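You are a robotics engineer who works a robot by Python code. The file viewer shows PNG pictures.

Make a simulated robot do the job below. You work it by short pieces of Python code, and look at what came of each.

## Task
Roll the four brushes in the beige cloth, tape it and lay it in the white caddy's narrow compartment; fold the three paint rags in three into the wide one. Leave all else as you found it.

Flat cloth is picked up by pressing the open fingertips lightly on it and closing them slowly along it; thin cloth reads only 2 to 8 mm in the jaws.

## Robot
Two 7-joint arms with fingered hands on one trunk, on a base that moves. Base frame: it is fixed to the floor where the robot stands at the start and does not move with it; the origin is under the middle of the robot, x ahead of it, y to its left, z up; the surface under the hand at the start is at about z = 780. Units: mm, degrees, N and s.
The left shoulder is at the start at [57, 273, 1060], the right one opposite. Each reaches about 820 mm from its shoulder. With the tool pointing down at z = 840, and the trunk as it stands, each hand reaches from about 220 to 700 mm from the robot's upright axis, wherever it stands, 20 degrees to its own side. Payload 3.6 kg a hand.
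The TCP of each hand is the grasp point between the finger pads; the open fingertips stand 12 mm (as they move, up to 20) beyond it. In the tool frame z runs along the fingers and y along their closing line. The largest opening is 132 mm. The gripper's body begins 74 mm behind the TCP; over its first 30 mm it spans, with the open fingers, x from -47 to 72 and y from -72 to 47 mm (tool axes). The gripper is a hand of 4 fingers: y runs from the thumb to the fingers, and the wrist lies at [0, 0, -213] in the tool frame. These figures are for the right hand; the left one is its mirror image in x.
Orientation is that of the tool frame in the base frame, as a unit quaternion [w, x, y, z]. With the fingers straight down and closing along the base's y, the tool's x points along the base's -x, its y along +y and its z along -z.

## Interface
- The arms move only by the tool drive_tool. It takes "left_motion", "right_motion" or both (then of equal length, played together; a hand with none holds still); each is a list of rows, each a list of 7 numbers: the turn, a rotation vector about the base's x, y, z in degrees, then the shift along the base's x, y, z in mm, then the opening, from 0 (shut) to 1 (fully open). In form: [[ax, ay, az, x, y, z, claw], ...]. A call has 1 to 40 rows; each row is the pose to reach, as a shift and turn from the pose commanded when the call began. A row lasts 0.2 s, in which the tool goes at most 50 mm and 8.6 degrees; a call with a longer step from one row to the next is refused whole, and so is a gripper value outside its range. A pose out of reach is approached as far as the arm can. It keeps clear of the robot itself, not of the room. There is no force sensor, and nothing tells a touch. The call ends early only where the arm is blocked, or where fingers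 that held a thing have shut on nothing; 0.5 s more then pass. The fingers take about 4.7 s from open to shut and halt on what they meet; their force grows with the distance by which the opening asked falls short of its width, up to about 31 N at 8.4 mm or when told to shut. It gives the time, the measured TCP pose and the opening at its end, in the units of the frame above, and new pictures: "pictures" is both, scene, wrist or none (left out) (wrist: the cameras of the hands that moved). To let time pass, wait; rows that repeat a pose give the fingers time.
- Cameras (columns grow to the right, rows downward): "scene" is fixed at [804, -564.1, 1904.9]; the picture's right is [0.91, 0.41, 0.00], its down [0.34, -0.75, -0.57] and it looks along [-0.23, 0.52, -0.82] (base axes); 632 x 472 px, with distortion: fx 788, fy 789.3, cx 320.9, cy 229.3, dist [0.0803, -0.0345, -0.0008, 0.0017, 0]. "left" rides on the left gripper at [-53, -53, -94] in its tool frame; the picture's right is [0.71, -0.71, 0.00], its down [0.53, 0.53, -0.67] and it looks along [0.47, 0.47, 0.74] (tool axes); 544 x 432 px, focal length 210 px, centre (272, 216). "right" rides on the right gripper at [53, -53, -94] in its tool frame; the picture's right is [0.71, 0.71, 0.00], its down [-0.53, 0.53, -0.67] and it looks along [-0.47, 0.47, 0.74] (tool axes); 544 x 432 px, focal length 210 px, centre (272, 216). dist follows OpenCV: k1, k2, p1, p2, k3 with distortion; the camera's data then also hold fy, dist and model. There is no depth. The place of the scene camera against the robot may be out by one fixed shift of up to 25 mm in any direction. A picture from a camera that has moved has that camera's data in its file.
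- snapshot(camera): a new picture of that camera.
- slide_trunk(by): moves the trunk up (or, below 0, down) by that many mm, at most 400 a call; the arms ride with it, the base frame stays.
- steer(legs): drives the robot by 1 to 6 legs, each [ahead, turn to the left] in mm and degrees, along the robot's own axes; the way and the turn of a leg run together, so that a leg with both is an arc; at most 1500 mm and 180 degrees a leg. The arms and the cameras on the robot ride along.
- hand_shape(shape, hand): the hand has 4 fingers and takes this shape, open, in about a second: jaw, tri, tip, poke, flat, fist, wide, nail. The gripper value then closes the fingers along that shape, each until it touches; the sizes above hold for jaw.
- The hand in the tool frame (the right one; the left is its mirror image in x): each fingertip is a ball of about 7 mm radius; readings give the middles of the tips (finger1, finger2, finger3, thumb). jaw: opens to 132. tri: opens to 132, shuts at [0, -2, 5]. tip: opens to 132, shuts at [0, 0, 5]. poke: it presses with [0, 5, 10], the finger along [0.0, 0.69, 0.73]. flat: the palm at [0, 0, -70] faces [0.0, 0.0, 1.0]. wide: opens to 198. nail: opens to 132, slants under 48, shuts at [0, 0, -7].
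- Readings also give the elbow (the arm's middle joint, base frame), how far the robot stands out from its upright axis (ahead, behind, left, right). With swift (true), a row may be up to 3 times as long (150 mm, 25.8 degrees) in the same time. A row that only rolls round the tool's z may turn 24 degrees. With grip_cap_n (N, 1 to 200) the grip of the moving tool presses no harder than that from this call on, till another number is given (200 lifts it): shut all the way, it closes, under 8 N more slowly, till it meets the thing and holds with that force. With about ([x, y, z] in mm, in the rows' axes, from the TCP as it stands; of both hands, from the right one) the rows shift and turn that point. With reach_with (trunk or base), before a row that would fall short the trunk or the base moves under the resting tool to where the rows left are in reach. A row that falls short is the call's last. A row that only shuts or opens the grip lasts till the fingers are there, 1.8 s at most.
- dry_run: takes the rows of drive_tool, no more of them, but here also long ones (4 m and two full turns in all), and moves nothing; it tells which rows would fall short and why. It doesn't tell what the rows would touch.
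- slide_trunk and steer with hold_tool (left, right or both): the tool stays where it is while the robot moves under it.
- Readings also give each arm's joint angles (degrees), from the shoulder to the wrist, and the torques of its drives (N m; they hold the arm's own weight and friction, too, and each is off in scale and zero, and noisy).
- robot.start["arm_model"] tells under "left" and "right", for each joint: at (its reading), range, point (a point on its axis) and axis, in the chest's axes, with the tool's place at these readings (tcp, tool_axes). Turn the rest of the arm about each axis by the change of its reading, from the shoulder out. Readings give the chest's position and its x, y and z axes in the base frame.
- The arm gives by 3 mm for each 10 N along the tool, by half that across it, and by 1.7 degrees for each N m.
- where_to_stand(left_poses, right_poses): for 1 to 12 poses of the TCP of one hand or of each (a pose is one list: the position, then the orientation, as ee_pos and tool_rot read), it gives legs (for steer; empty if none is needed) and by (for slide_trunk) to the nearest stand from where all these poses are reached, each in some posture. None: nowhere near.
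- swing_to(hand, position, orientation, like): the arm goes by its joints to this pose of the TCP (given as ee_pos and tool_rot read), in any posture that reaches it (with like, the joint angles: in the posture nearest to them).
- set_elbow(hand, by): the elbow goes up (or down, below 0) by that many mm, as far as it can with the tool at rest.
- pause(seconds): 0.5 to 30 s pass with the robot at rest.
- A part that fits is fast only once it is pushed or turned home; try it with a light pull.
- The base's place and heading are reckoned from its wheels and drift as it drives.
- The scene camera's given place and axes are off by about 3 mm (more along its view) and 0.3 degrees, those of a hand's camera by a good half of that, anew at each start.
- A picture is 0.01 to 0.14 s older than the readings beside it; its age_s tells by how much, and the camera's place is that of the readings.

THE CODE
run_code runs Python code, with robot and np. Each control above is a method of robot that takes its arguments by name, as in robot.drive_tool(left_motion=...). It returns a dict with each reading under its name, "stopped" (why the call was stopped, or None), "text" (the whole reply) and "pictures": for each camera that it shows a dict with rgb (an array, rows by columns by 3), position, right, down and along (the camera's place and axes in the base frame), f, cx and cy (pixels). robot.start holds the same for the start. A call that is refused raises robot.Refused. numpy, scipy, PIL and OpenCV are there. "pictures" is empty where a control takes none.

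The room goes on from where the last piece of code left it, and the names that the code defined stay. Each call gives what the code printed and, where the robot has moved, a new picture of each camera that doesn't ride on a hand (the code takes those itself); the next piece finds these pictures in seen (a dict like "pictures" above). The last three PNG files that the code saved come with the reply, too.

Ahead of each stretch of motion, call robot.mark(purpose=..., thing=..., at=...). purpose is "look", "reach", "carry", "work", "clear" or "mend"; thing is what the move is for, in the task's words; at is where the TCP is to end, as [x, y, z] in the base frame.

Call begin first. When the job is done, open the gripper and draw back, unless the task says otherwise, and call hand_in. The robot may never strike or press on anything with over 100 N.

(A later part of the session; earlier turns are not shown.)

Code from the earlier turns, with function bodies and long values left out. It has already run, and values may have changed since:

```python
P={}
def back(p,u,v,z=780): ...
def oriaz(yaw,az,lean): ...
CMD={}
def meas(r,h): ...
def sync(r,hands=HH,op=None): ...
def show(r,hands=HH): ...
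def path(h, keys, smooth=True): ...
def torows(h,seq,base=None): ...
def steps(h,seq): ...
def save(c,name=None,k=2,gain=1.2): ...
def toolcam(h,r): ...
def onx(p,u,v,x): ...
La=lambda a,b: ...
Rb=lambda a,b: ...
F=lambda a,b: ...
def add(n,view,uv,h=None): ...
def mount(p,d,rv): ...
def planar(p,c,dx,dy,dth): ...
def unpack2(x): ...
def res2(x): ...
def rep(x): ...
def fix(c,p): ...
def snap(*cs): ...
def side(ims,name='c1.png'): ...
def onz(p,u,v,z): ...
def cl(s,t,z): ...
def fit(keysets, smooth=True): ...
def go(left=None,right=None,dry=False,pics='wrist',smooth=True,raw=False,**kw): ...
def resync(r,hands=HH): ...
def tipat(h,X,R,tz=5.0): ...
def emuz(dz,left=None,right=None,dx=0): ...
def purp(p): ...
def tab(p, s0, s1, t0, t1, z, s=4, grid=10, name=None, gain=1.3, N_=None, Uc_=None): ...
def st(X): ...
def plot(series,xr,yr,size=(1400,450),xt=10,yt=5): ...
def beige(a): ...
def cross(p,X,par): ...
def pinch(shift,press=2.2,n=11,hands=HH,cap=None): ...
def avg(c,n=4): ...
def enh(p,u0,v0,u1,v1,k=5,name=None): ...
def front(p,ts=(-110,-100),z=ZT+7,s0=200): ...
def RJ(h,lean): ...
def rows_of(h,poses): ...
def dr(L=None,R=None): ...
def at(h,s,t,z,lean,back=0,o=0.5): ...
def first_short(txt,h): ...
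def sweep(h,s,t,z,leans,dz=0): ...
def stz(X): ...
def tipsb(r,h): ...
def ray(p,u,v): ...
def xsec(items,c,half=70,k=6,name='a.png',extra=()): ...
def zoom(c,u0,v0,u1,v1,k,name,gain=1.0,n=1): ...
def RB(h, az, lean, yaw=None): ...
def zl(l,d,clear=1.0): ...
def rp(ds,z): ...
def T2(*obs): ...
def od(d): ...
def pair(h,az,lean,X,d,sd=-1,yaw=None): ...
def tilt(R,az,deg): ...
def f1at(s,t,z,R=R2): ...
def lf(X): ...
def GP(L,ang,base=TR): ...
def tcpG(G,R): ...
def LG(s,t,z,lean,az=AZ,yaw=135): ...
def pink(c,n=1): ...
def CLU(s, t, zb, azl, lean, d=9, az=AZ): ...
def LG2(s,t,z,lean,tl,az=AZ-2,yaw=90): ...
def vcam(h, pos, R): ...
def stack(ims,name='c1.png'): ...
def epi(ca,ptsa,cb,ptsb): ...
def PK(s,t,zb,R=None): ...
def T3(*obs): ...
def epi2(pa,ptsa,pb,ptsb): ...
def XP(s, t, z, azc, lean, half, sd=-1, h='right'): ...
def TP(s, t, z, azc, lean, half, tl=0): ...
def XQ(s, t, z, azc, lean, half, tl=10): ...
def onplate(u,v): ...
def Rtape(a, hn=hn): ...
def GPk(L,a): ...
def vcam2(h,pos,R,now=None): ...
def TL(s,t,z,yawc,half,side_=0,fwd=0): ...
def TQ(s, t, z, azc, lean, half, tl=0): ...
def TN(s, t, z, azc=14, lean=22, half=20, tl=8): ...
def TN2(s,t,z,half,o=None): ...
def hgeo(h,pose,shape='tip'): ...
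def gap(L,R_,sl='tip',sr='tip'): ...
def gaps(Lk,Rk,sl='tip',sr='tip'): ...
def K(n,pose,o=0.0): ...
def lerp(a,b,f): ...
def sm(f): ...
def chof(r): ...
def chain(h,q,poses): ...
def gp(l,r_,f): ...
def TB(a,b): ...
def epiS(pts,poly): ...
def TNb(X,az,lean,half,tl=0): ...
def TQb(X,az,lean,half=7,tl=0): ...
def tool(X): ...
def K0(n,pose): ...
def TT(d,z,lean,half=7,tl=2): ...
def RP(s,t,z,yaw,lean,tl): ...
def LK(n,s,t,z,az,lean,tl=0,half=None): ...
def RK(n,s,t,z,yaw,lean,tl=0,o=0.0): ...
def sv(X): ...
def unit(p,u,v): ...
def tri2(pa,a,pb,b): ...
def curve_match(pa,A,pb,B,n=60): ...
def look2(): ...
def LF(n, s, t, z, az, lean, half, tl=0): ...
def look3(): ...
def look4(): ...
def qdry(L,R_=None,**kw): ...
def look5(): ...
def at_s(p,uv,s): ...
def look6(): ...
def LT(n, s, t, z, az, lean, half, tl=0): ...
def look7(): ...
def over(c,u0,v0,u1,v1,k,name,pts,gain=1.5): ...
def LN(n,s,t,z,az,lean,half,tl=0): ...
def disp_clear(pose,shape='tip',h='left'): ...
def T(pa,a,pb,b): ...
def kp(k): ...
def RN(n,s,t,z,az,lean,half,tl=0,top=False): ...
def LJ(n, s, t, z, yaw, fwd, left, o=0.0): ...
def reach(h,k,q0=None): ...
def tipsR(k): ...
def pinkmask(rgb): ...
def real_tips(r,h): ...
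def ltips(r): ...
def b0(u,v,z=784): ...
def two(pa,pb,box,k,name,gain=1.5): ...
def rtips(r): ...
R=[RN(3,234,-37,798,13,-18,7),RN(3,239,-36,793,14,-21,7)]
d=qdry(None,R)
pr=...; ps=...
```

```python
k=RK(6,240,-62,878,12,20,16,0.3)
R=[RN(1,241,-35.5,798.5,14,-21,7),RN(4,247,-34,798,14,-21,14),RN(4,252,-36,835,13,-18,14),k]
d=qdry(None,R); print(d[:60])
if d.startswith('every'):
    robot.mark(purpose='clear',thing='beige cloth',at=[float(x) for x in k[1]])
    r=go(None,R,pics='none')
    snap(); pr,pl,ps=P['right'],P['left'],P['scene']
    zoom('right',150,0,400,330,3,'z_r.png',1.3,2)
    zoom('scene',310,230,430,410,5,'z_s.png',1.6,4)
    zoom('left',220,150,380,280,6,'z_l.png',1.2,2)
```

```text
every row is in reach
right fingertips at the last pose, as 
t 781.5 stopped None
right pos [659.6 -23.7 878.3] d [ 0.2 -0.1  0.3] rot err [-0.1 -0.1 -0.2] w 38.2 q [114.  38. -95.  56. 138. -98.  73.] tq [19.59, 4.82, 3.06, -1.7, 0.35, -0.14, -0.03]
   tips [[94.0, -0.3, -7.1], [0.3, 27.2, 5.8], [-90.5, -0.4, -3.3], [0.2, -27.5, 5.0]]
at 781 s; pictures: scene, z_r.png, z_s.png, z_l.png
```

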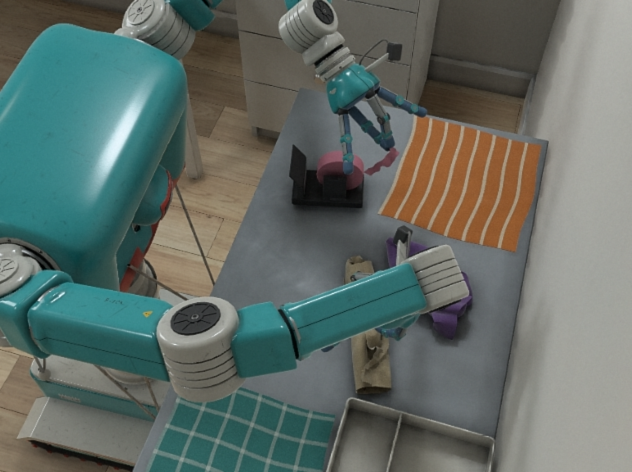

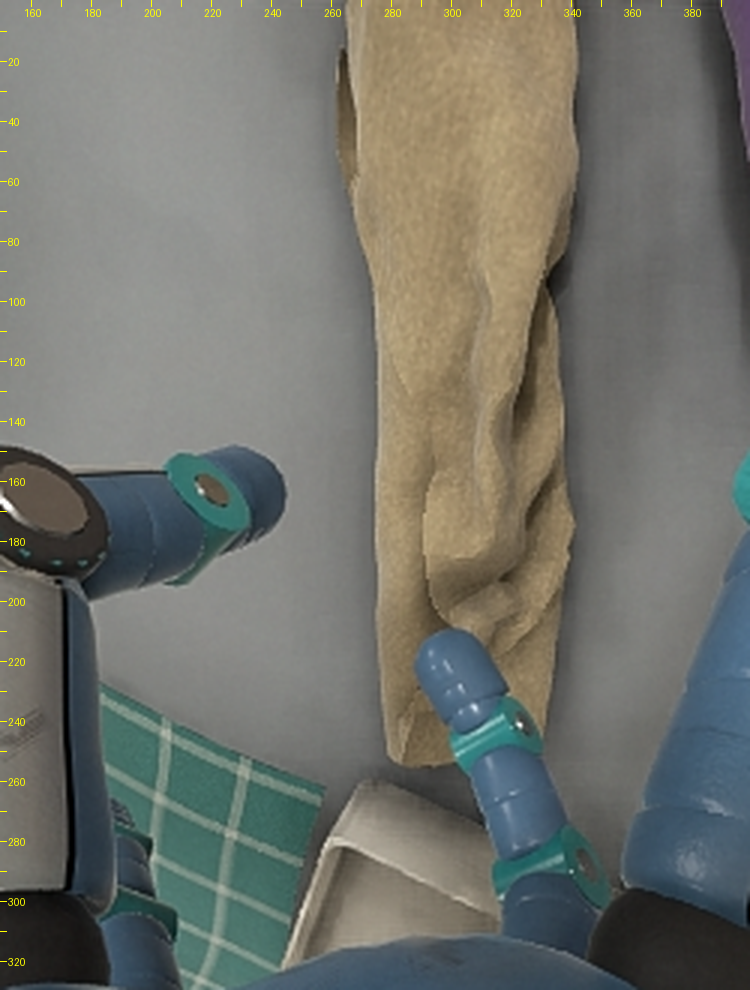

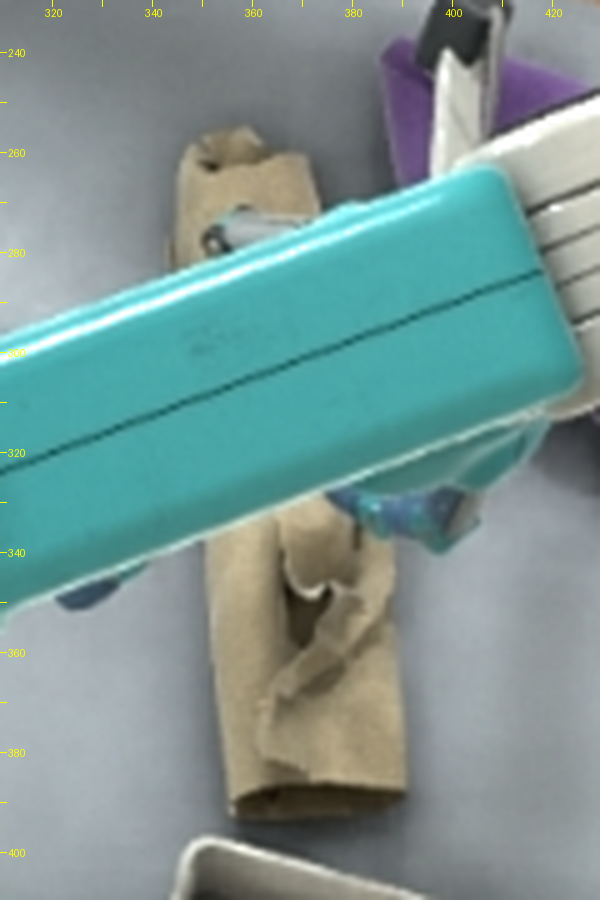

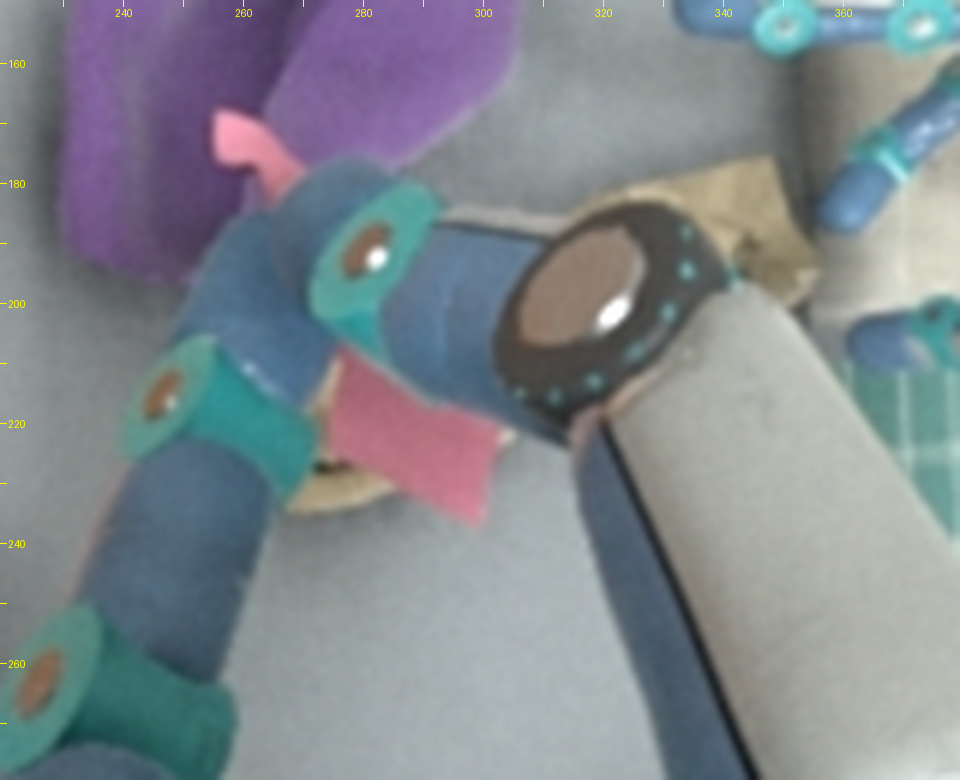

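```python
q=robot.hand_shape(shape='jaw',hand='right'); CMD['right'][2]=1.0
snap(); pr,pl,ps=P['right'],P['left'],P['scene']
zoom('right',245,50,365,270,5,'z_r.png',1.5,8)
zoom('scene',340,315,405,402,11,'z_s.png',1.8,8)
zoom('scene',350,120,420,185,12,'z_l.png',1.6,8)
print('near',[np.round(sv(back(pr,u,v,792)))[:2].tolist() for u,v in [(266,0),(267,60),(274,100),(275,150),(275,200),(279,252)]])
print('far',[np.round(sv(back(pr,u,v,792)))[:2].tolist() for u,v in [(341,0),(342,55),(333,95),(337,140),(341,175),(330,245)]])
print('hem',[np.round(sv(back(pr,u,v,801)))[:2].tolist() for u,v in [(275,95),(280,120),(287,133),(294,150),(291,170),(293,198),(300,210)]])
print('ridge',[np.round(sv(back(pr,u,v,812)))[:2].tolist() for u,v in [(315,90),(316,125),(313,145),(318,175)]])
```

```text
near [[171.0, 40.0], [182.0, 7.0], [196.0, -18.0], [210.0, -57.0], [225.0, -104.0], [249.0, -162.0]]
far [[224.0, 50.0], [237.0, 23.0], [241.0, -1.0], [258.0, -30.0], [274.0, -56.0], [294.0, -125.0]]
hem [[199.0, -14.0], [209.0, -30.0], [218.0, -38.0], [228.0, -48.0], [232.0, -66.0], [242.0, -90.0], [253.0, -98.0]]
ridge [[230.0, -3.0], [240.0, -24.0], [243.0, -38.0], [256.0, -58.0]]
at 782 s; pictures: scene, z_r.png, z_s.png, z_l.png
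```

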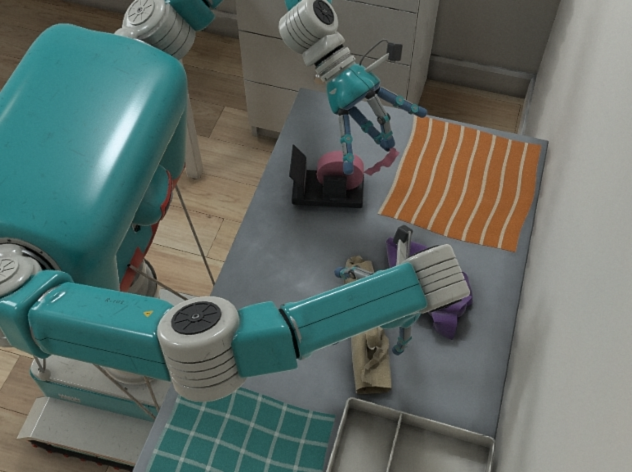

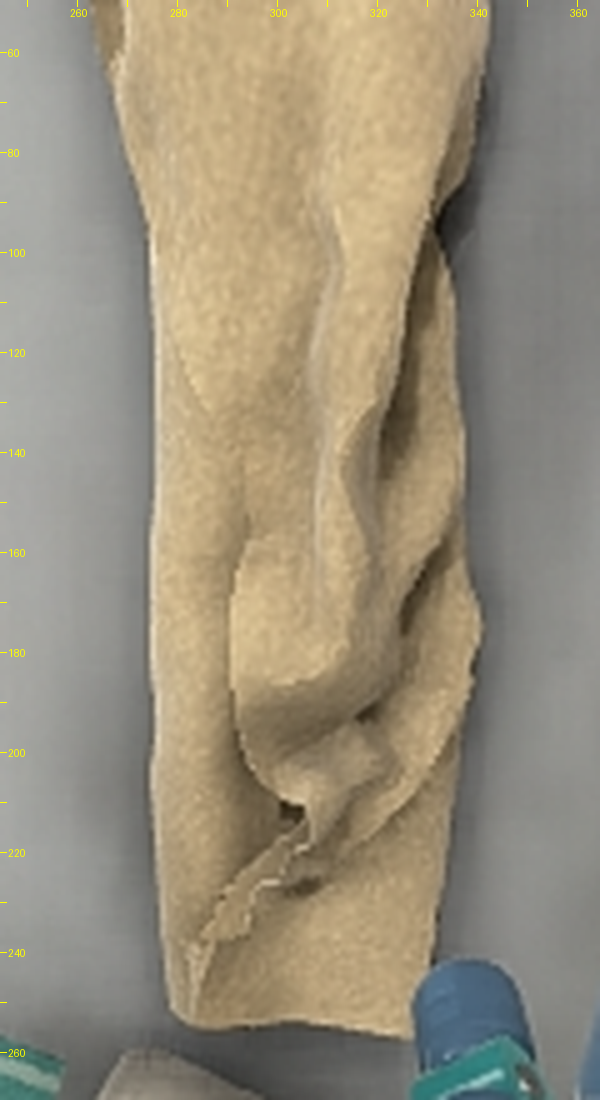

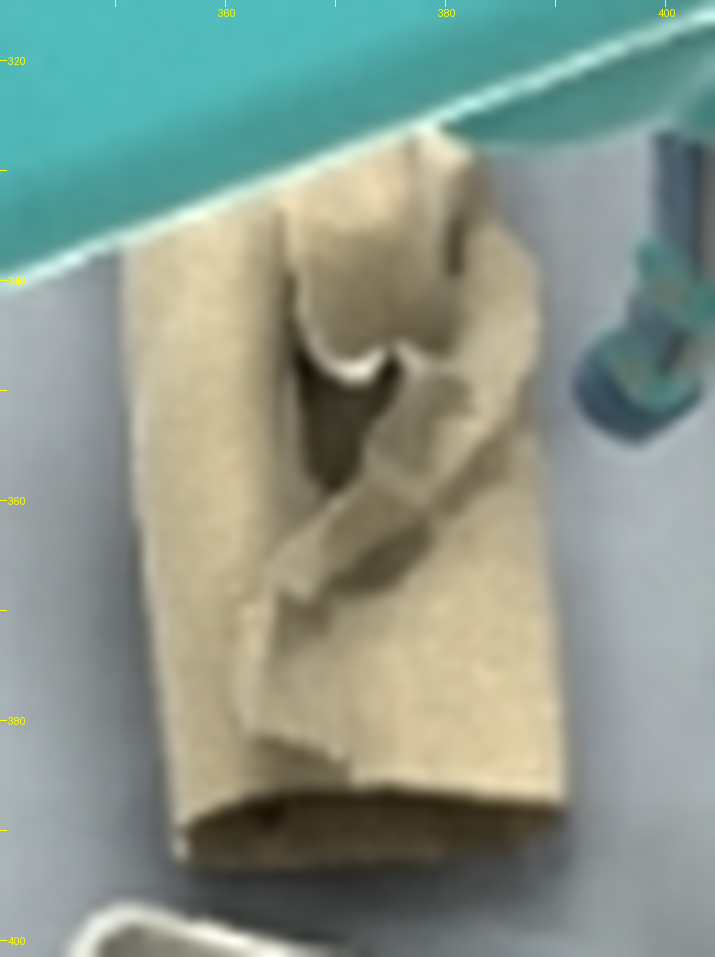

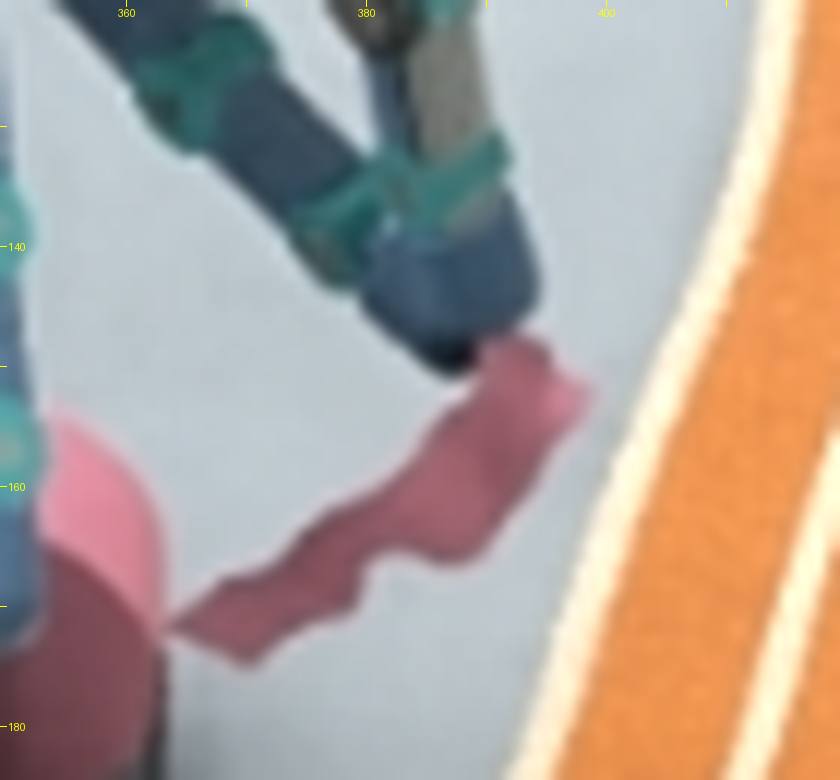

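```python
zoom('left',245,155,320,245,11,'z_l.png',1.2,6)
nip=CMD['left'][0]+CMD['left'][1].apply([0,0,7])
print('nip',np.round(sv(nip),1))
for a,b in [((363.5,171.5),(274.5,226)),((370,174.5),(300,237)),((363.5,171.5),(300,237)),((370,174.5),(274.5,226)),((398.5,152),(256,170))]:
    X,e,_=tri2(ps,a,pl,b); print(a,b,np.round(np.array(sv(X))-np.array(sv(nip)),1),round(e,1),'tool',np.round(CMD['left'][1].inv().apply(X-nip),1))
```

```text
nip [201.5 184.2 966.9]
(363.5, 171.5) (274.5, 226) [-21.8 -32.8 -41.2] 13.4 tool [39.2 36.3 19.9]
(370, 174.5) (300, 237) [-19.4 -46.9 -27.7] 9.1 tool [50.6 20.1 19.6]
(363.5, 171.5) (300, 237) [-24.8 -45.8 -25.5] 1.9 tool [52.1 21.3 13.9]
(370, 174.5) (274.5, 226) [-16.3 -33.9 -44.1] 2.4 tool [37.5 35.7 26. ]
(398.5, 152) (256, 170) [ 18.9   2.2 -16.9] 2.1 tool [-10.8   5.2  22.5]
at 782 s; pictures: z_l.png
```

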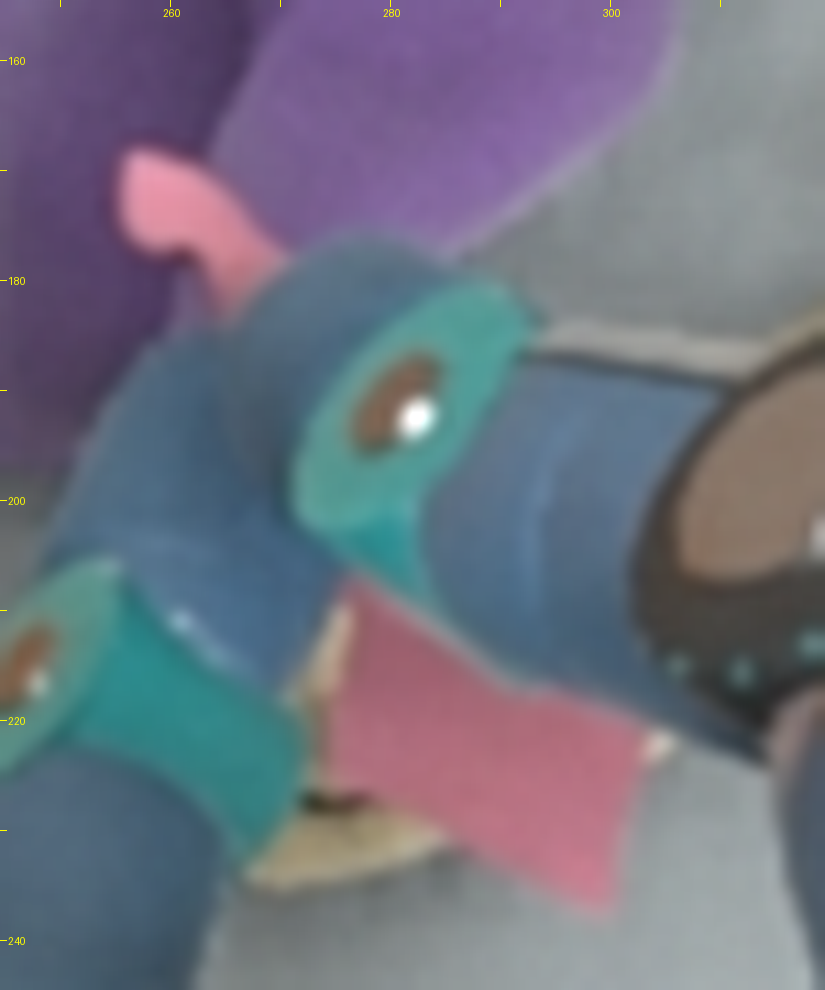

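```python
qL=np.array(r['left_joint angles']); qR=np.array(r['right_joint angles'])
for az in (-74,):
  for ln in (50,58,64):
    for P_ in [(243,-58,880),(243,-58,837),(257,-34,816)]:
        k=LN(1,*P_,az,ln,7); print(az,ln,P_,reach('left',k),np.round(disp_clear(kp(k))))
Lf=kp(LN(1,257,-34,816,-74,58,7))
for a in [(218,-58,812,16,5,35),(218,-58,812,16,-10,35),(238,-55,815,16,0,35),(238,-55,815,16,0,45),(238,-55,815,16,-15,40),(238,-55,815,16,15,40),(225,-110,850,16,5,38)]:
    print(a,reach('right',RK(1,*a)),gap(Lf,kp(RK(1,*a)),'tip','jaw'),int(gap(kp(LN(1,243,-58,880,-74,58,7)),kp(RK(1,*a)),'tip','jaw')[0]))
```

```text
-74 50 (243, -58, 880) (0.02, [108, 35, -82, 84, -69, 36, -11]) [98. 81.]
-74 50 (243, -58, 837) (0.21, [106, 34, -86, 85, -70, 31, -11]) [67. 38.]
-74 50 (257, -34, 816) (0.01, [102, 36, -86, 84, -68, 31, -18]) [45. 17.]
-74 58 (243, -58, 880) (0.0, [105, 37, -83, 88, -68, 26, -12]) [74. 74.]
-74 58 (243, -58, 837) (0.06, [132, 25, -131, 88, -109, -22, 55]) [39. 31.]
-74 58 (257, -34, 816) (0.08, [129, 26, -133, 86, -110, -24, 54]) [21. 10.]
-74 64 (243, -58, 880) (0.0, [132, 31, -126, 90, -108, -21, 52]) [54. 67.]
-74 64 (243, -58, 837) (0.06, [120, 33, -115, 90, -117, -13, 50]) [17. 24.]
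-74 64 (257, -34, 816) (0.01, [117, 34, -117, 88, -121, -16, 51]) [5. 3.]
(218, -58, 812, 16, 5, 35) (0.0, [102, 56, -90, 85, 138, -66, 69]) (0.9, array([255., -28., 851.]), array([246., -48., 855.])) -13
(218, -58, 812, 16, -10, 35) (0.0, [104, 64, -93, 101, 127, -47, 79]) (5.1, array([179., -54., 818.]), array([199., -56., 829.])) -17
(238, -55, 815, 16, 0, 35) (0.01, [103, 56, -90, 84, 136, -63, 69]) (-5.8, array([257., -34., 833.]), array([251., -46., 835.])) -19
(238, -55, 815, 16, 0, 45) (0.04, [96, 57, -85, 83, 143, -62, 62]) (-2.9, array([257., -34., 833.]), array([252., -49., 835.])) 0
(238, -55, 815, 16, -15, 40) (0.01, [101, 65, -91, 100, 129, -41, 77]) (0.2, array([257., -33., 837.]), array([249., -51., 838.])) -5
(238, -55, 815, 16, 15, 40) (0.14, [99, 46, -87, 64, 145, -83, 59]) (-8.8, array([257., -35., 830.]), array([254., -44., 832.])) -2
(225, -110, 850, 16, 5, 38) (0.12, [102, 63, -87, 83, 142, -74, 63]) (55.9, array([256., -31., 844.]), array([ 240., -100.,  869.])) 22
at 782 s; pictures: none, as the robot has not moved
```

```python
L=[LN(4,205,170,965,-34,55,7),LN(7,232,50,925,-62,52,7),LN(7,248,-52,882,-82,50,7)]
R=[RK(8,232,-112,868,15,6,32,0.45),RK(10,226,-122,846,16,-4,40,0.0)]
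print(int(gap(kp(L[-1]),kp(R[-1]),'tip','jaw')[0]),[np.round(disp_clear(kp(a))) for a in L],tipsR(R[0]))
d=qdry(L,R); print(d[:60])
if d.startswith('every'):
    robot.mark(purpose='carry',thing='tape',at=[float(x) for x in L[-1][1]])
    r=go(L,R,pics='none')
    robot.pause(seconds=1.0)
    snap(); pr,pl,ps=P['right'],P['left'],P['scene']
    zoom('right',150,0,400,250,4,'z_r.png',1.3,2)
    zoom('left',200,100,400,300,5,'z_l.png',1.2,2)
    zoom('scene',310,260,430,410,6,'z_s.png',1.6,4)
```

```text
43 [array([ 66., 163.]), array([ 55., 125.]), array([103.,  83.])] [[250, -80, 875], [261, -123, 848], [212, -139, 852], [201, -96, 880]]
every row is in reach
left fingertips at the last pose, as n
t 786.6 stopped None
left pos [666.1  -8.7 884.1] d [ 0.8  0.3 -1.1] rot err [-0.1 -0.1  0.1] w 0.0 q [102.  33. -74.  77. -63.  46. -27.] tq [16.2, 4.59, 5.48, -0.59, 0.14, -0.58, 0.13]
   tips [[-83.0, -0.3, 0.9], [0.0, 4.1, 9.4], [82.7, 0.8, 0.9], [-0.2, -2.8, 6.2]]
right pos [653.  -84.8 846.4] d [ 0.8 -0.1  0.4] rot err [-0.2 -0.   0.1] w 0.0 q [101.  70. -87.  92. 140. -63.  64.] tq [15.89, 3.88, 4.22, -0.6, 0.29, 0.12, 0.11]
   tips [[6.4, 0.3, 6.4], [0.5, 7.9, 6.6], [-5.7, -0.7, 6.7], [0.3, -8.8, 7.1]]
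at 788 s; pictures: scene, z_r.png, z_l.png, z_s.png
```

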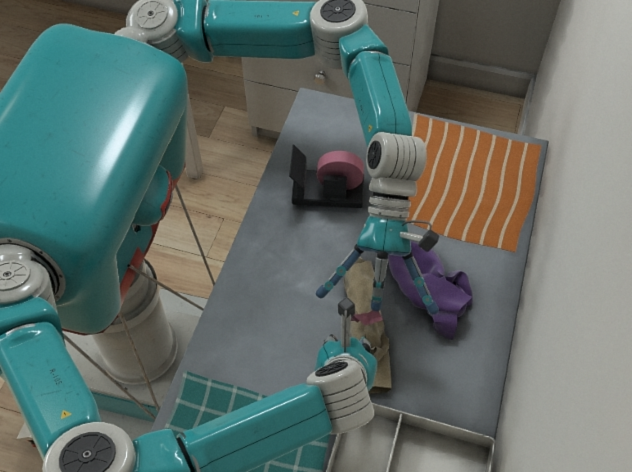

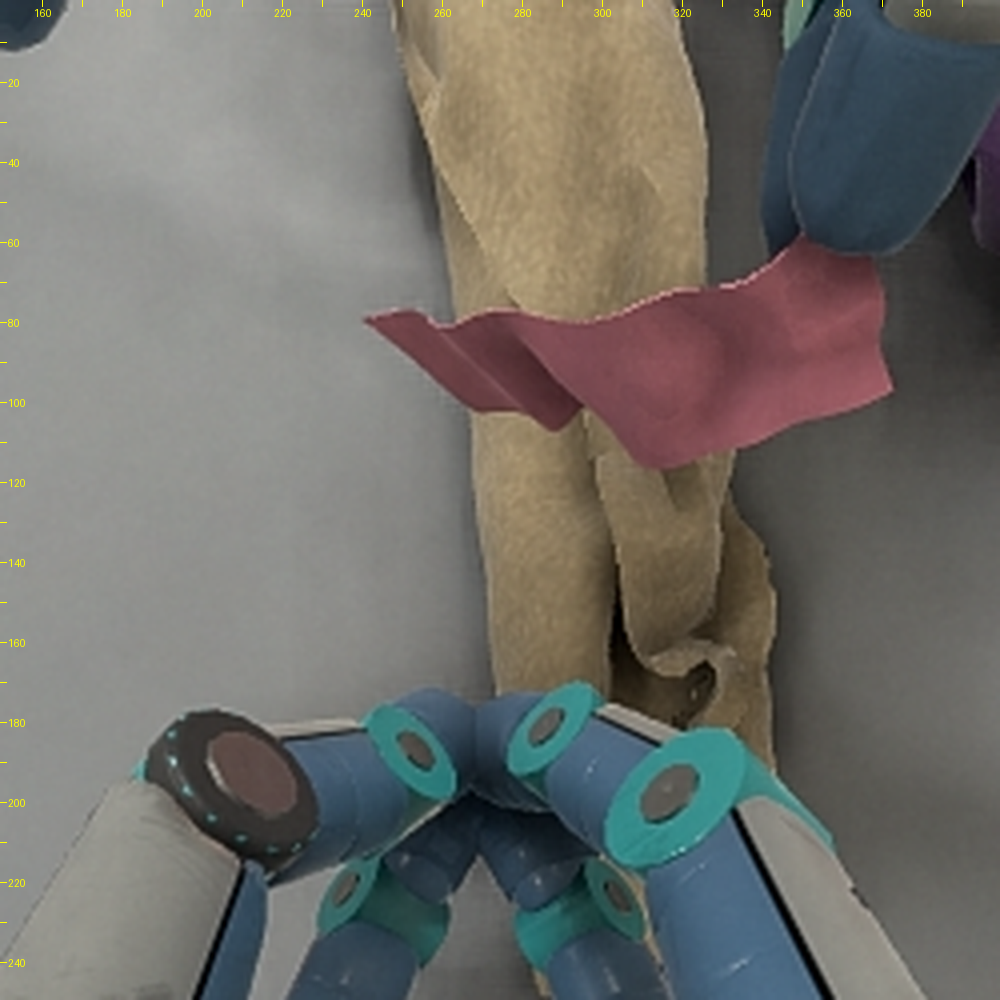

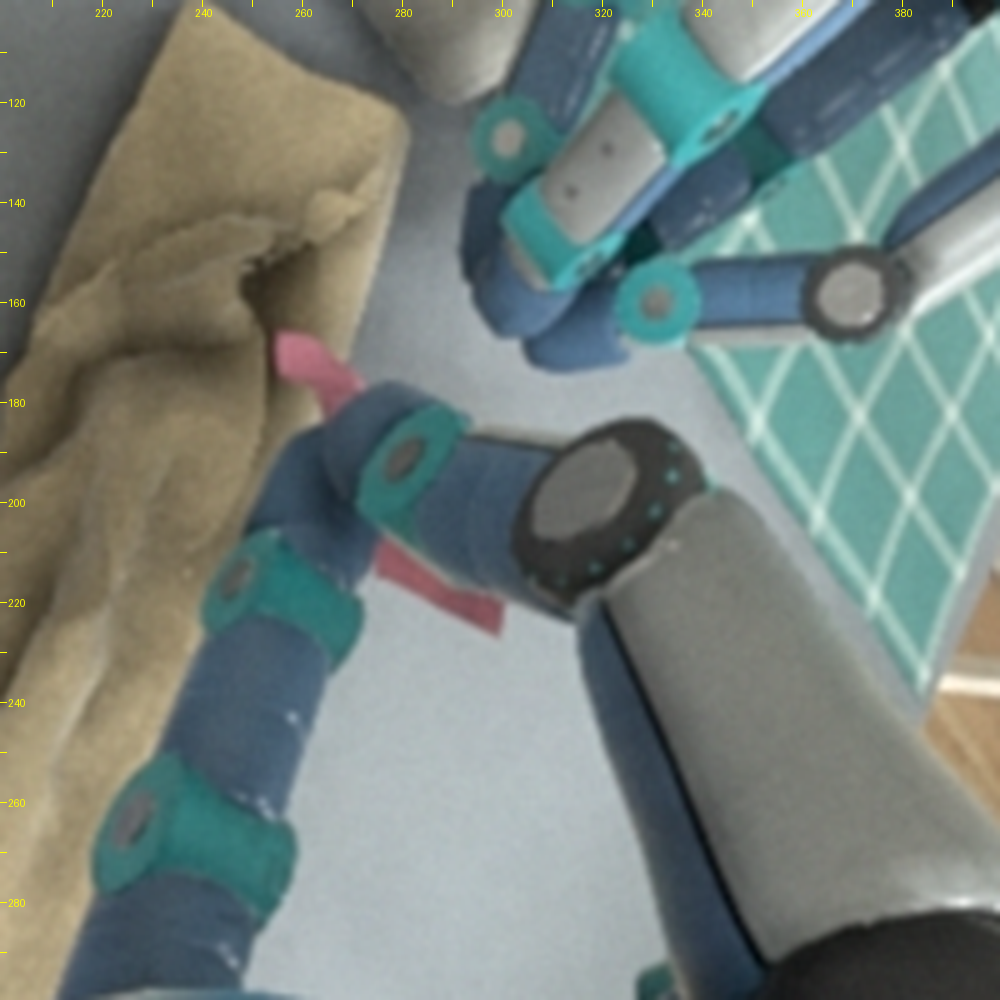

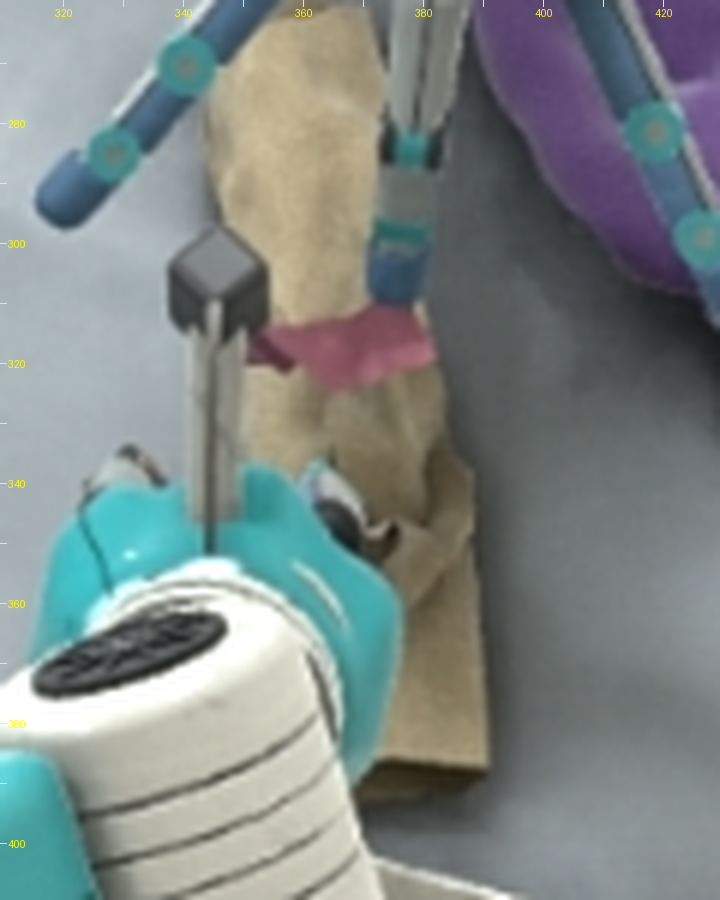

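```python
print('Er',T(pr,(241,79),pl,(299.5,226.5)))
print('El',T(pr,(268,102),pl,(274.5,214)))
print('A',T(pr,(372.5,97),pl,(255.5,167)),T(pr,(372.5,97),ps,(382.5,320)))
print('low mid',T(pr,(314,116),ps,(366,324.5)),T(pr,(288,107),ps,(358,321.5)))
print('near',[np.round(sv(back(pr,u,v,792)))[:2].tolist() for u,v in [(260,50),(268,110),(273,170)]])
print('hem',[np.round(sv(back(pr,u,v,801)))[:2].tolist() for u,v in [(270,62),(298,112),(304,140),(308,162)]])
print('far',[np.round(sv(back(pr,u,v,792)))[:2].tolist() for u,v in [(326,50),(333,120),(343,150)]])
print('L view: near',[np.round(sv(back(pl,u,v,792)))[:2].tolist() for u,v in [(276,150),(268,172),(226,262)]],'hem',[np.round(sv(back(pl,u,v,803)))[:2].tolist() for u,v in [(252,175),(248,198),(238,212)]])
print(T(pr,(310,166),pl,(250,172)))
```

```text
Er (array([197.2, -65.6, 850.8]), np.float64(3.3))
El (array([212.7, -64.7, 832. ]), np.float64(4.9))
A (array([262.3, -64.7, 864.7]), np.float64(2.6)) (array([264.3, -60. , 856.5]), np.float64(1.8))
low mid (array([240.5, -64. , 832.7]), np.float64(1.3)) (array([224. , -47.4, 802.4]), np.float64(2.5))
near [[192.0, -6.0], [209.0, -50.0], [224.0, -96.0]]
hem [[202.0, -19.0], [232.0, -50.0], [242.0, -69.0], [249.0, -85.0]]
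far [[243.0, 8.0], [262.0, -44.0], [276.0, -66.0]]
L view: near [[239.0, -137.0], [230.0, -111.0], [207.0, -11.0]] hem [[245.0, -89.0], [234.0, -70.0], [233.0, -52.0]]
(array([249.6, -88.6, 806.4]), np.float64(1.1))
at 788 s; pictures: none, as the robot has not moved
```

```python
L=[LN(5,248,-62,850,-82,50,7),LN(3,250,-59,840,-82,50,7),LN(4,256,-50,830,-82,50,7)]
print([int(gap(kp(a),kp(R[-1]),'tip','jaw')[0]) for a in L])
d=qdry(L,None); print(d[:40])
if d.startswith('every'):
    robot.mark(purpose='work',thing='tape',at=[float(x) for x in L[-1][1]])
    r=go(L,None,pics='none')
    snap(); pr,pl,ps=P['right'],P['left'],P['scene']
    zoom('right',220,20,380,200,5,'z_r.png',1.3,2)
    zoom('left',200,120,360,280,6,'z_l.png',1.2,2)
    zoom('scene',330,280,410,370,10,'z_s.png',1.6,4)
```

```text
[32, 36, 47]
every row is in reach
left fingertips at
t 790.5 stopped None
left pos [673.5  -5.8 832.7] d [ 0.5  0.3 -0.5] rot err [-0.1 -0.1  0.1] w 0.0 q [ 98.  31. -75.  76. -65.  43. -31.] tq [15.34, 4.44, 5.79, 0.31, 0.28, -0.56, 0.16]
   tips [[-83.0, -0.3, 0.9], [0.0, 4.1, 9.4], [82.7, 0.8, 0.9], [-0.2, -2.8, 6.2]]
at 791 s; pictures: scene, z_r.png, z_l.png, z_s.png
```

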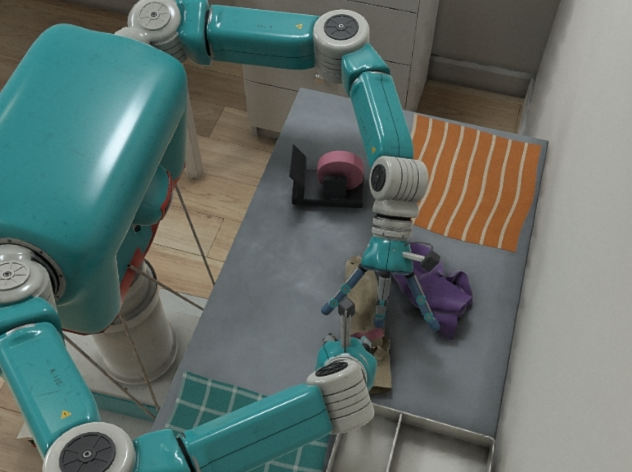

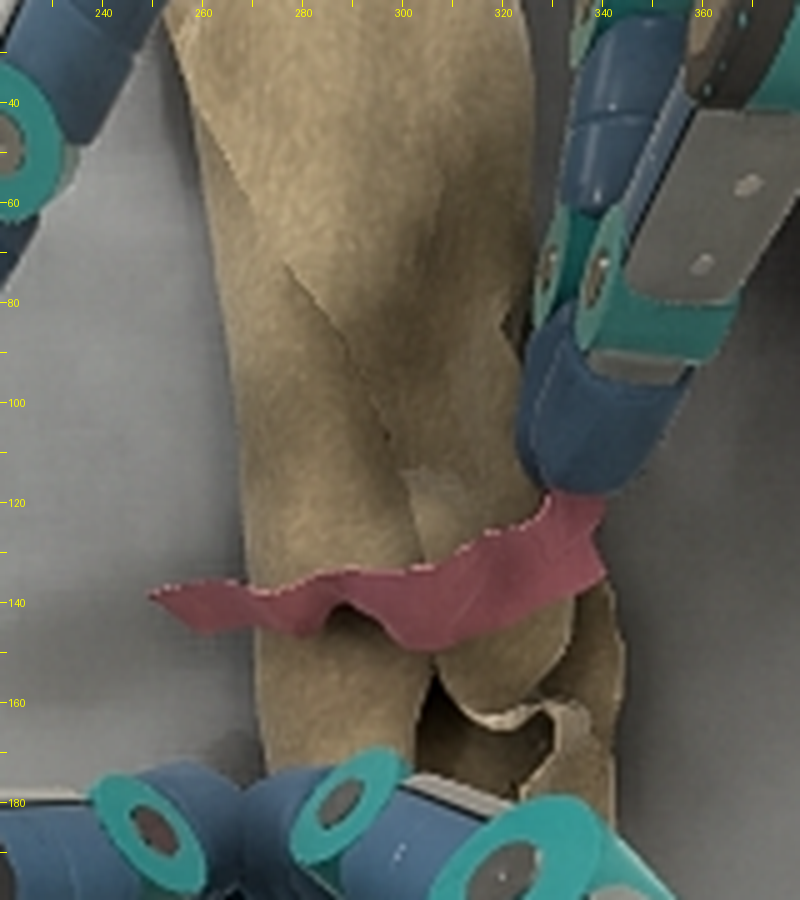

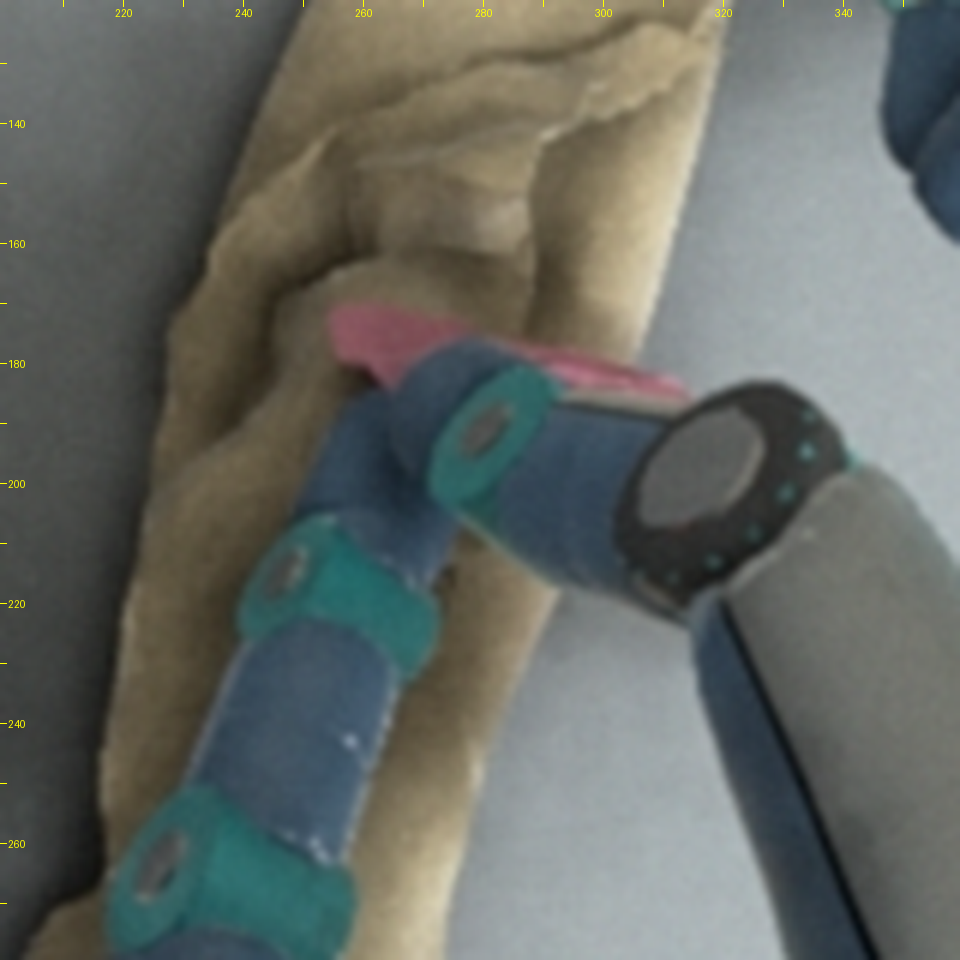

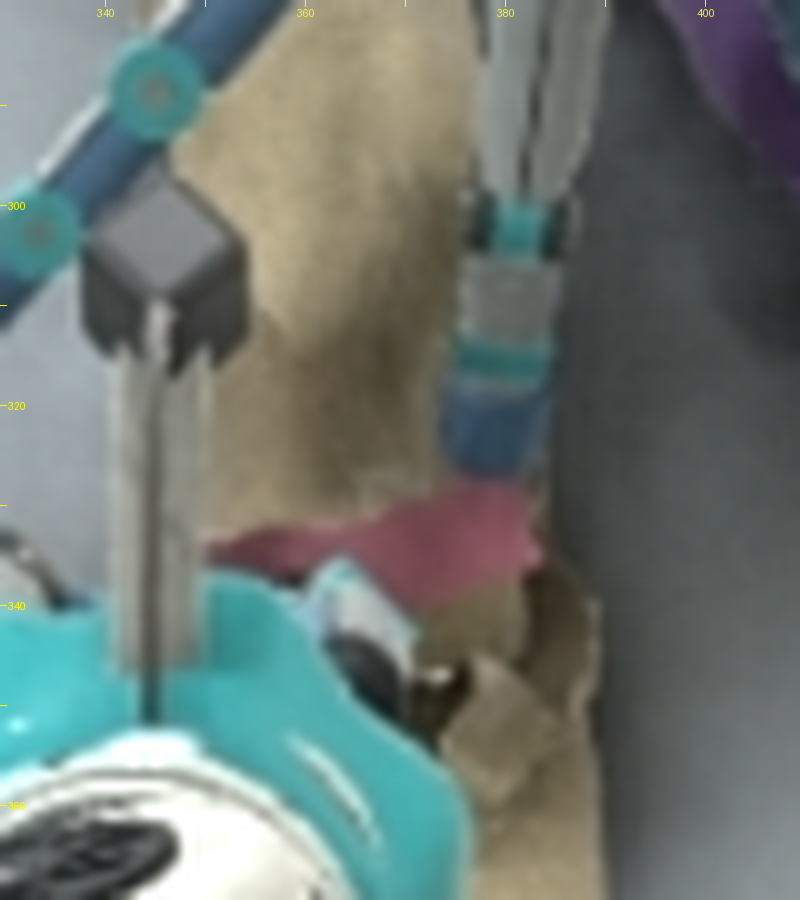

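```python
L=[LN(6,262,-36,820,-82,49,7)]
print(np.round(disp_clear(kp(L[0]))))
r=go(L,None,pics='none')
snap(); pr,pl,ps=P['right'],P['left'],P['scene']
zoom('right',220,20,380,200,5,'z_r.png',1.3,2)
zoom('left',200,120,360,280,6,'z_l.png',1.2,2)
zoom('scene',330,280,410,370,10,'z_s.png',1.6,4)
```

```text
[65. 22.]
t 792.1 stopped None
left pos [678.    8.8 822.8] d [ 0.6  0.4 -0.5] rot err [-0.1  0.3  0.2] w 0.0 q [ 96.  32. -75.  75. -64.  44. -33.] tq [15.22, 4.2, 5.55, 0.03, 0.23, -0.56, 0.13]
   tips [[-83.0, -0.3, 0.9], [0.0, 4.1, 9.4], [82.7, 0.8, 0.9], [-0.2, -2.8, 6.2]]
at 793 s; pictures: scene, z_r.png, z_l.png, z_s.png
```

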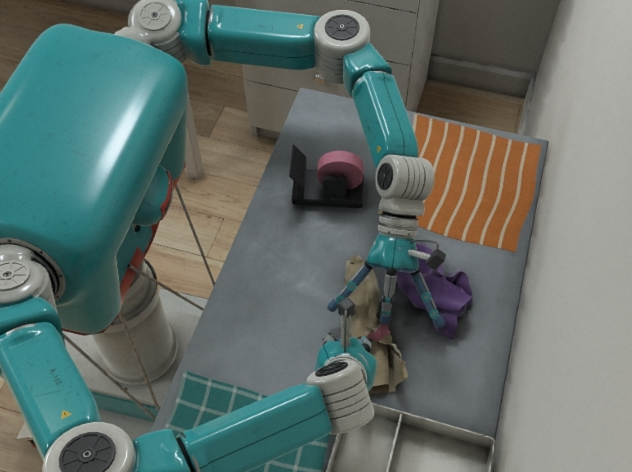

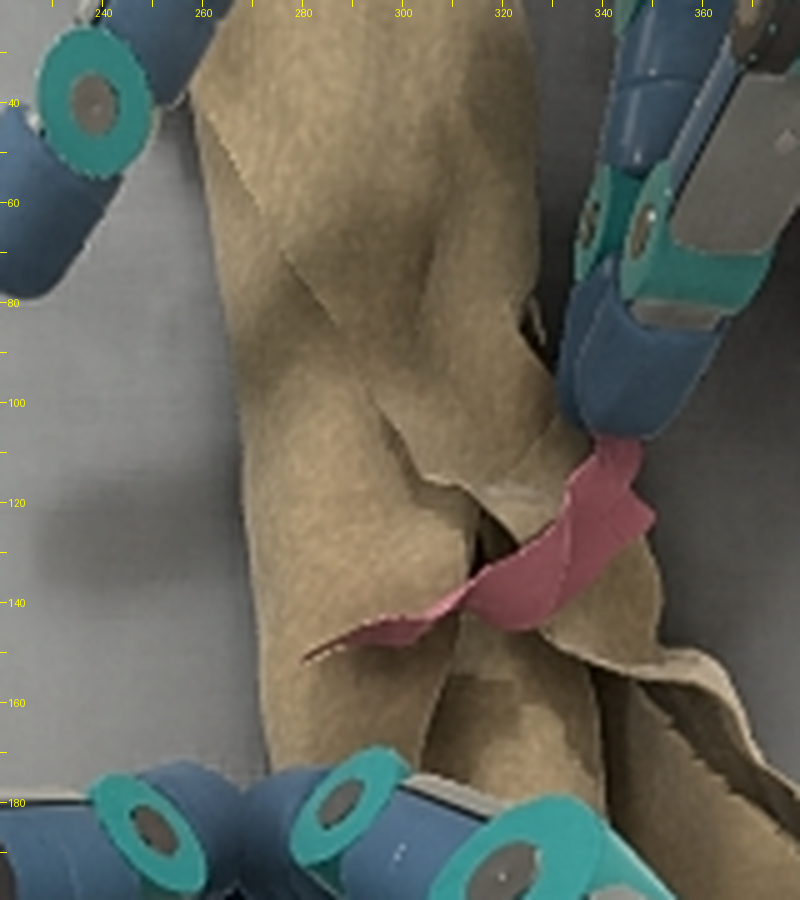

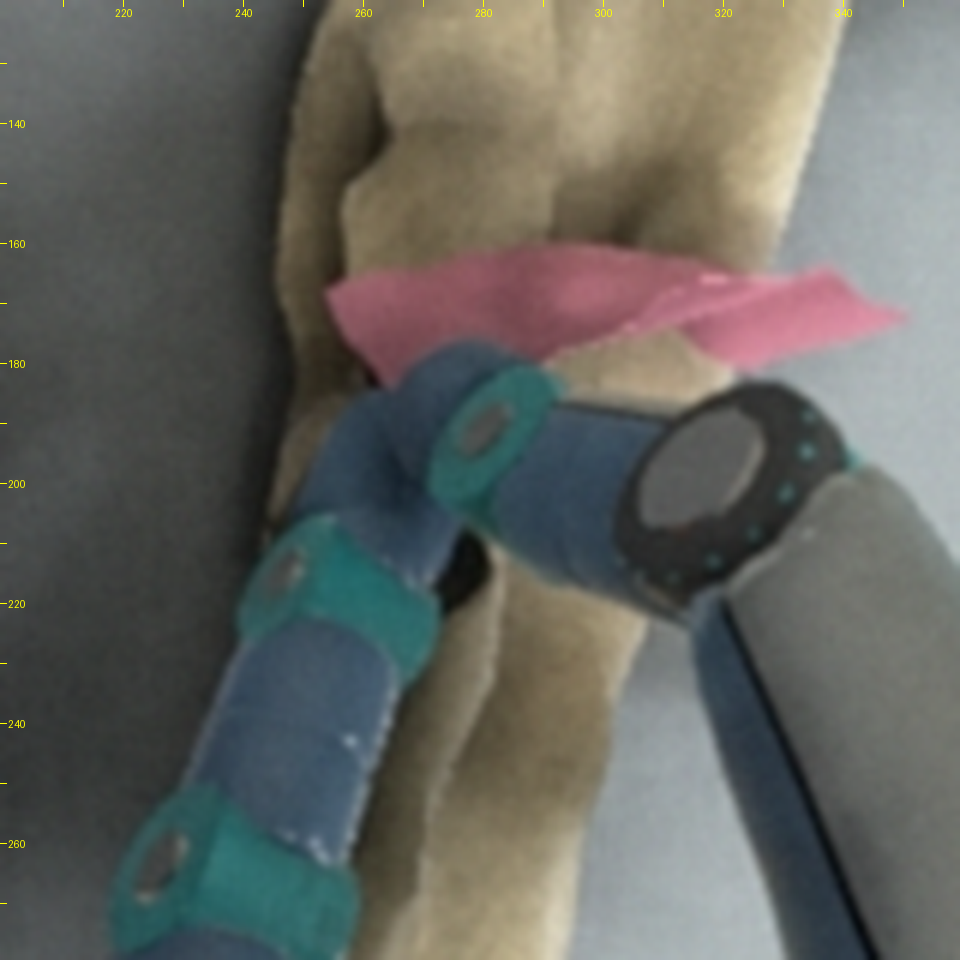

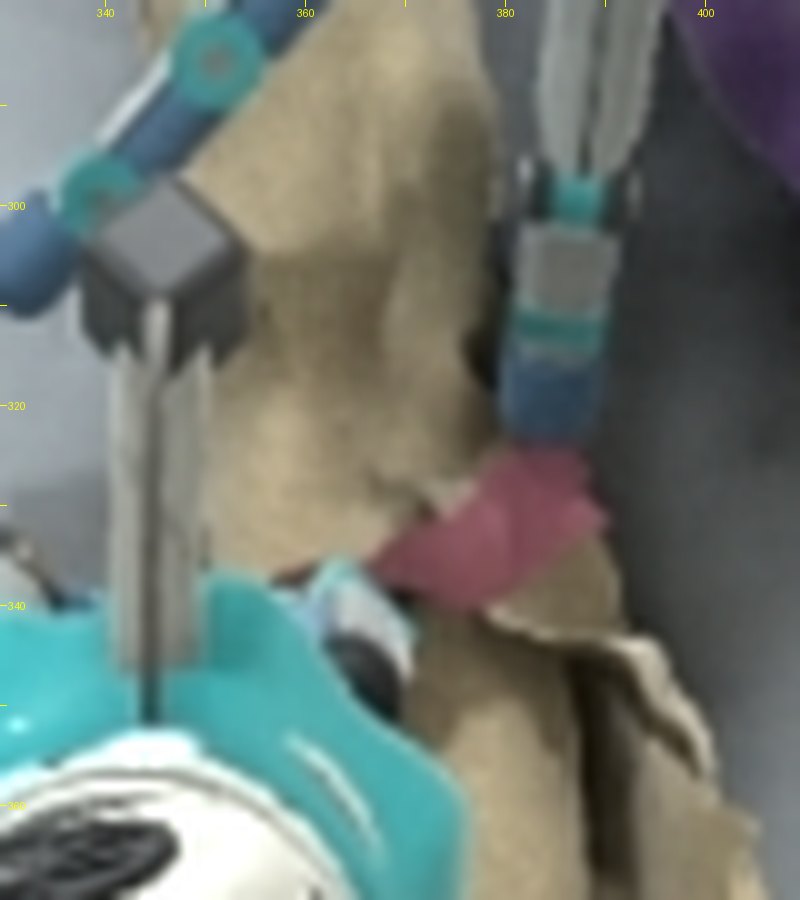

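```python
import inspect
snap()
print(P.keys())
for k in P: print(k, np.round(P[k]['position'],1))
from PIL import Image
Image.fromarray(P['left']['rgb']).resize((1088,864),Image.LANCZOS).save('L.png')
Image.fromarray(P['right']['rgb']).resize((1088,864),Image.LANCZOS).save('R.png')
Image.fromarray(P['scene']['rgb']).resize((1264,944),Image.LANCZOS).save('S.png')
```

```text
dict_keys(['scene', 'left', 'right'])
scene [ 823.7 -572.2 1908.4]
left [720.8  58.3 923.4]
right [648.7 -90.9 965. ]
at 793 s; pictures: L.png, R.png, S.png
```

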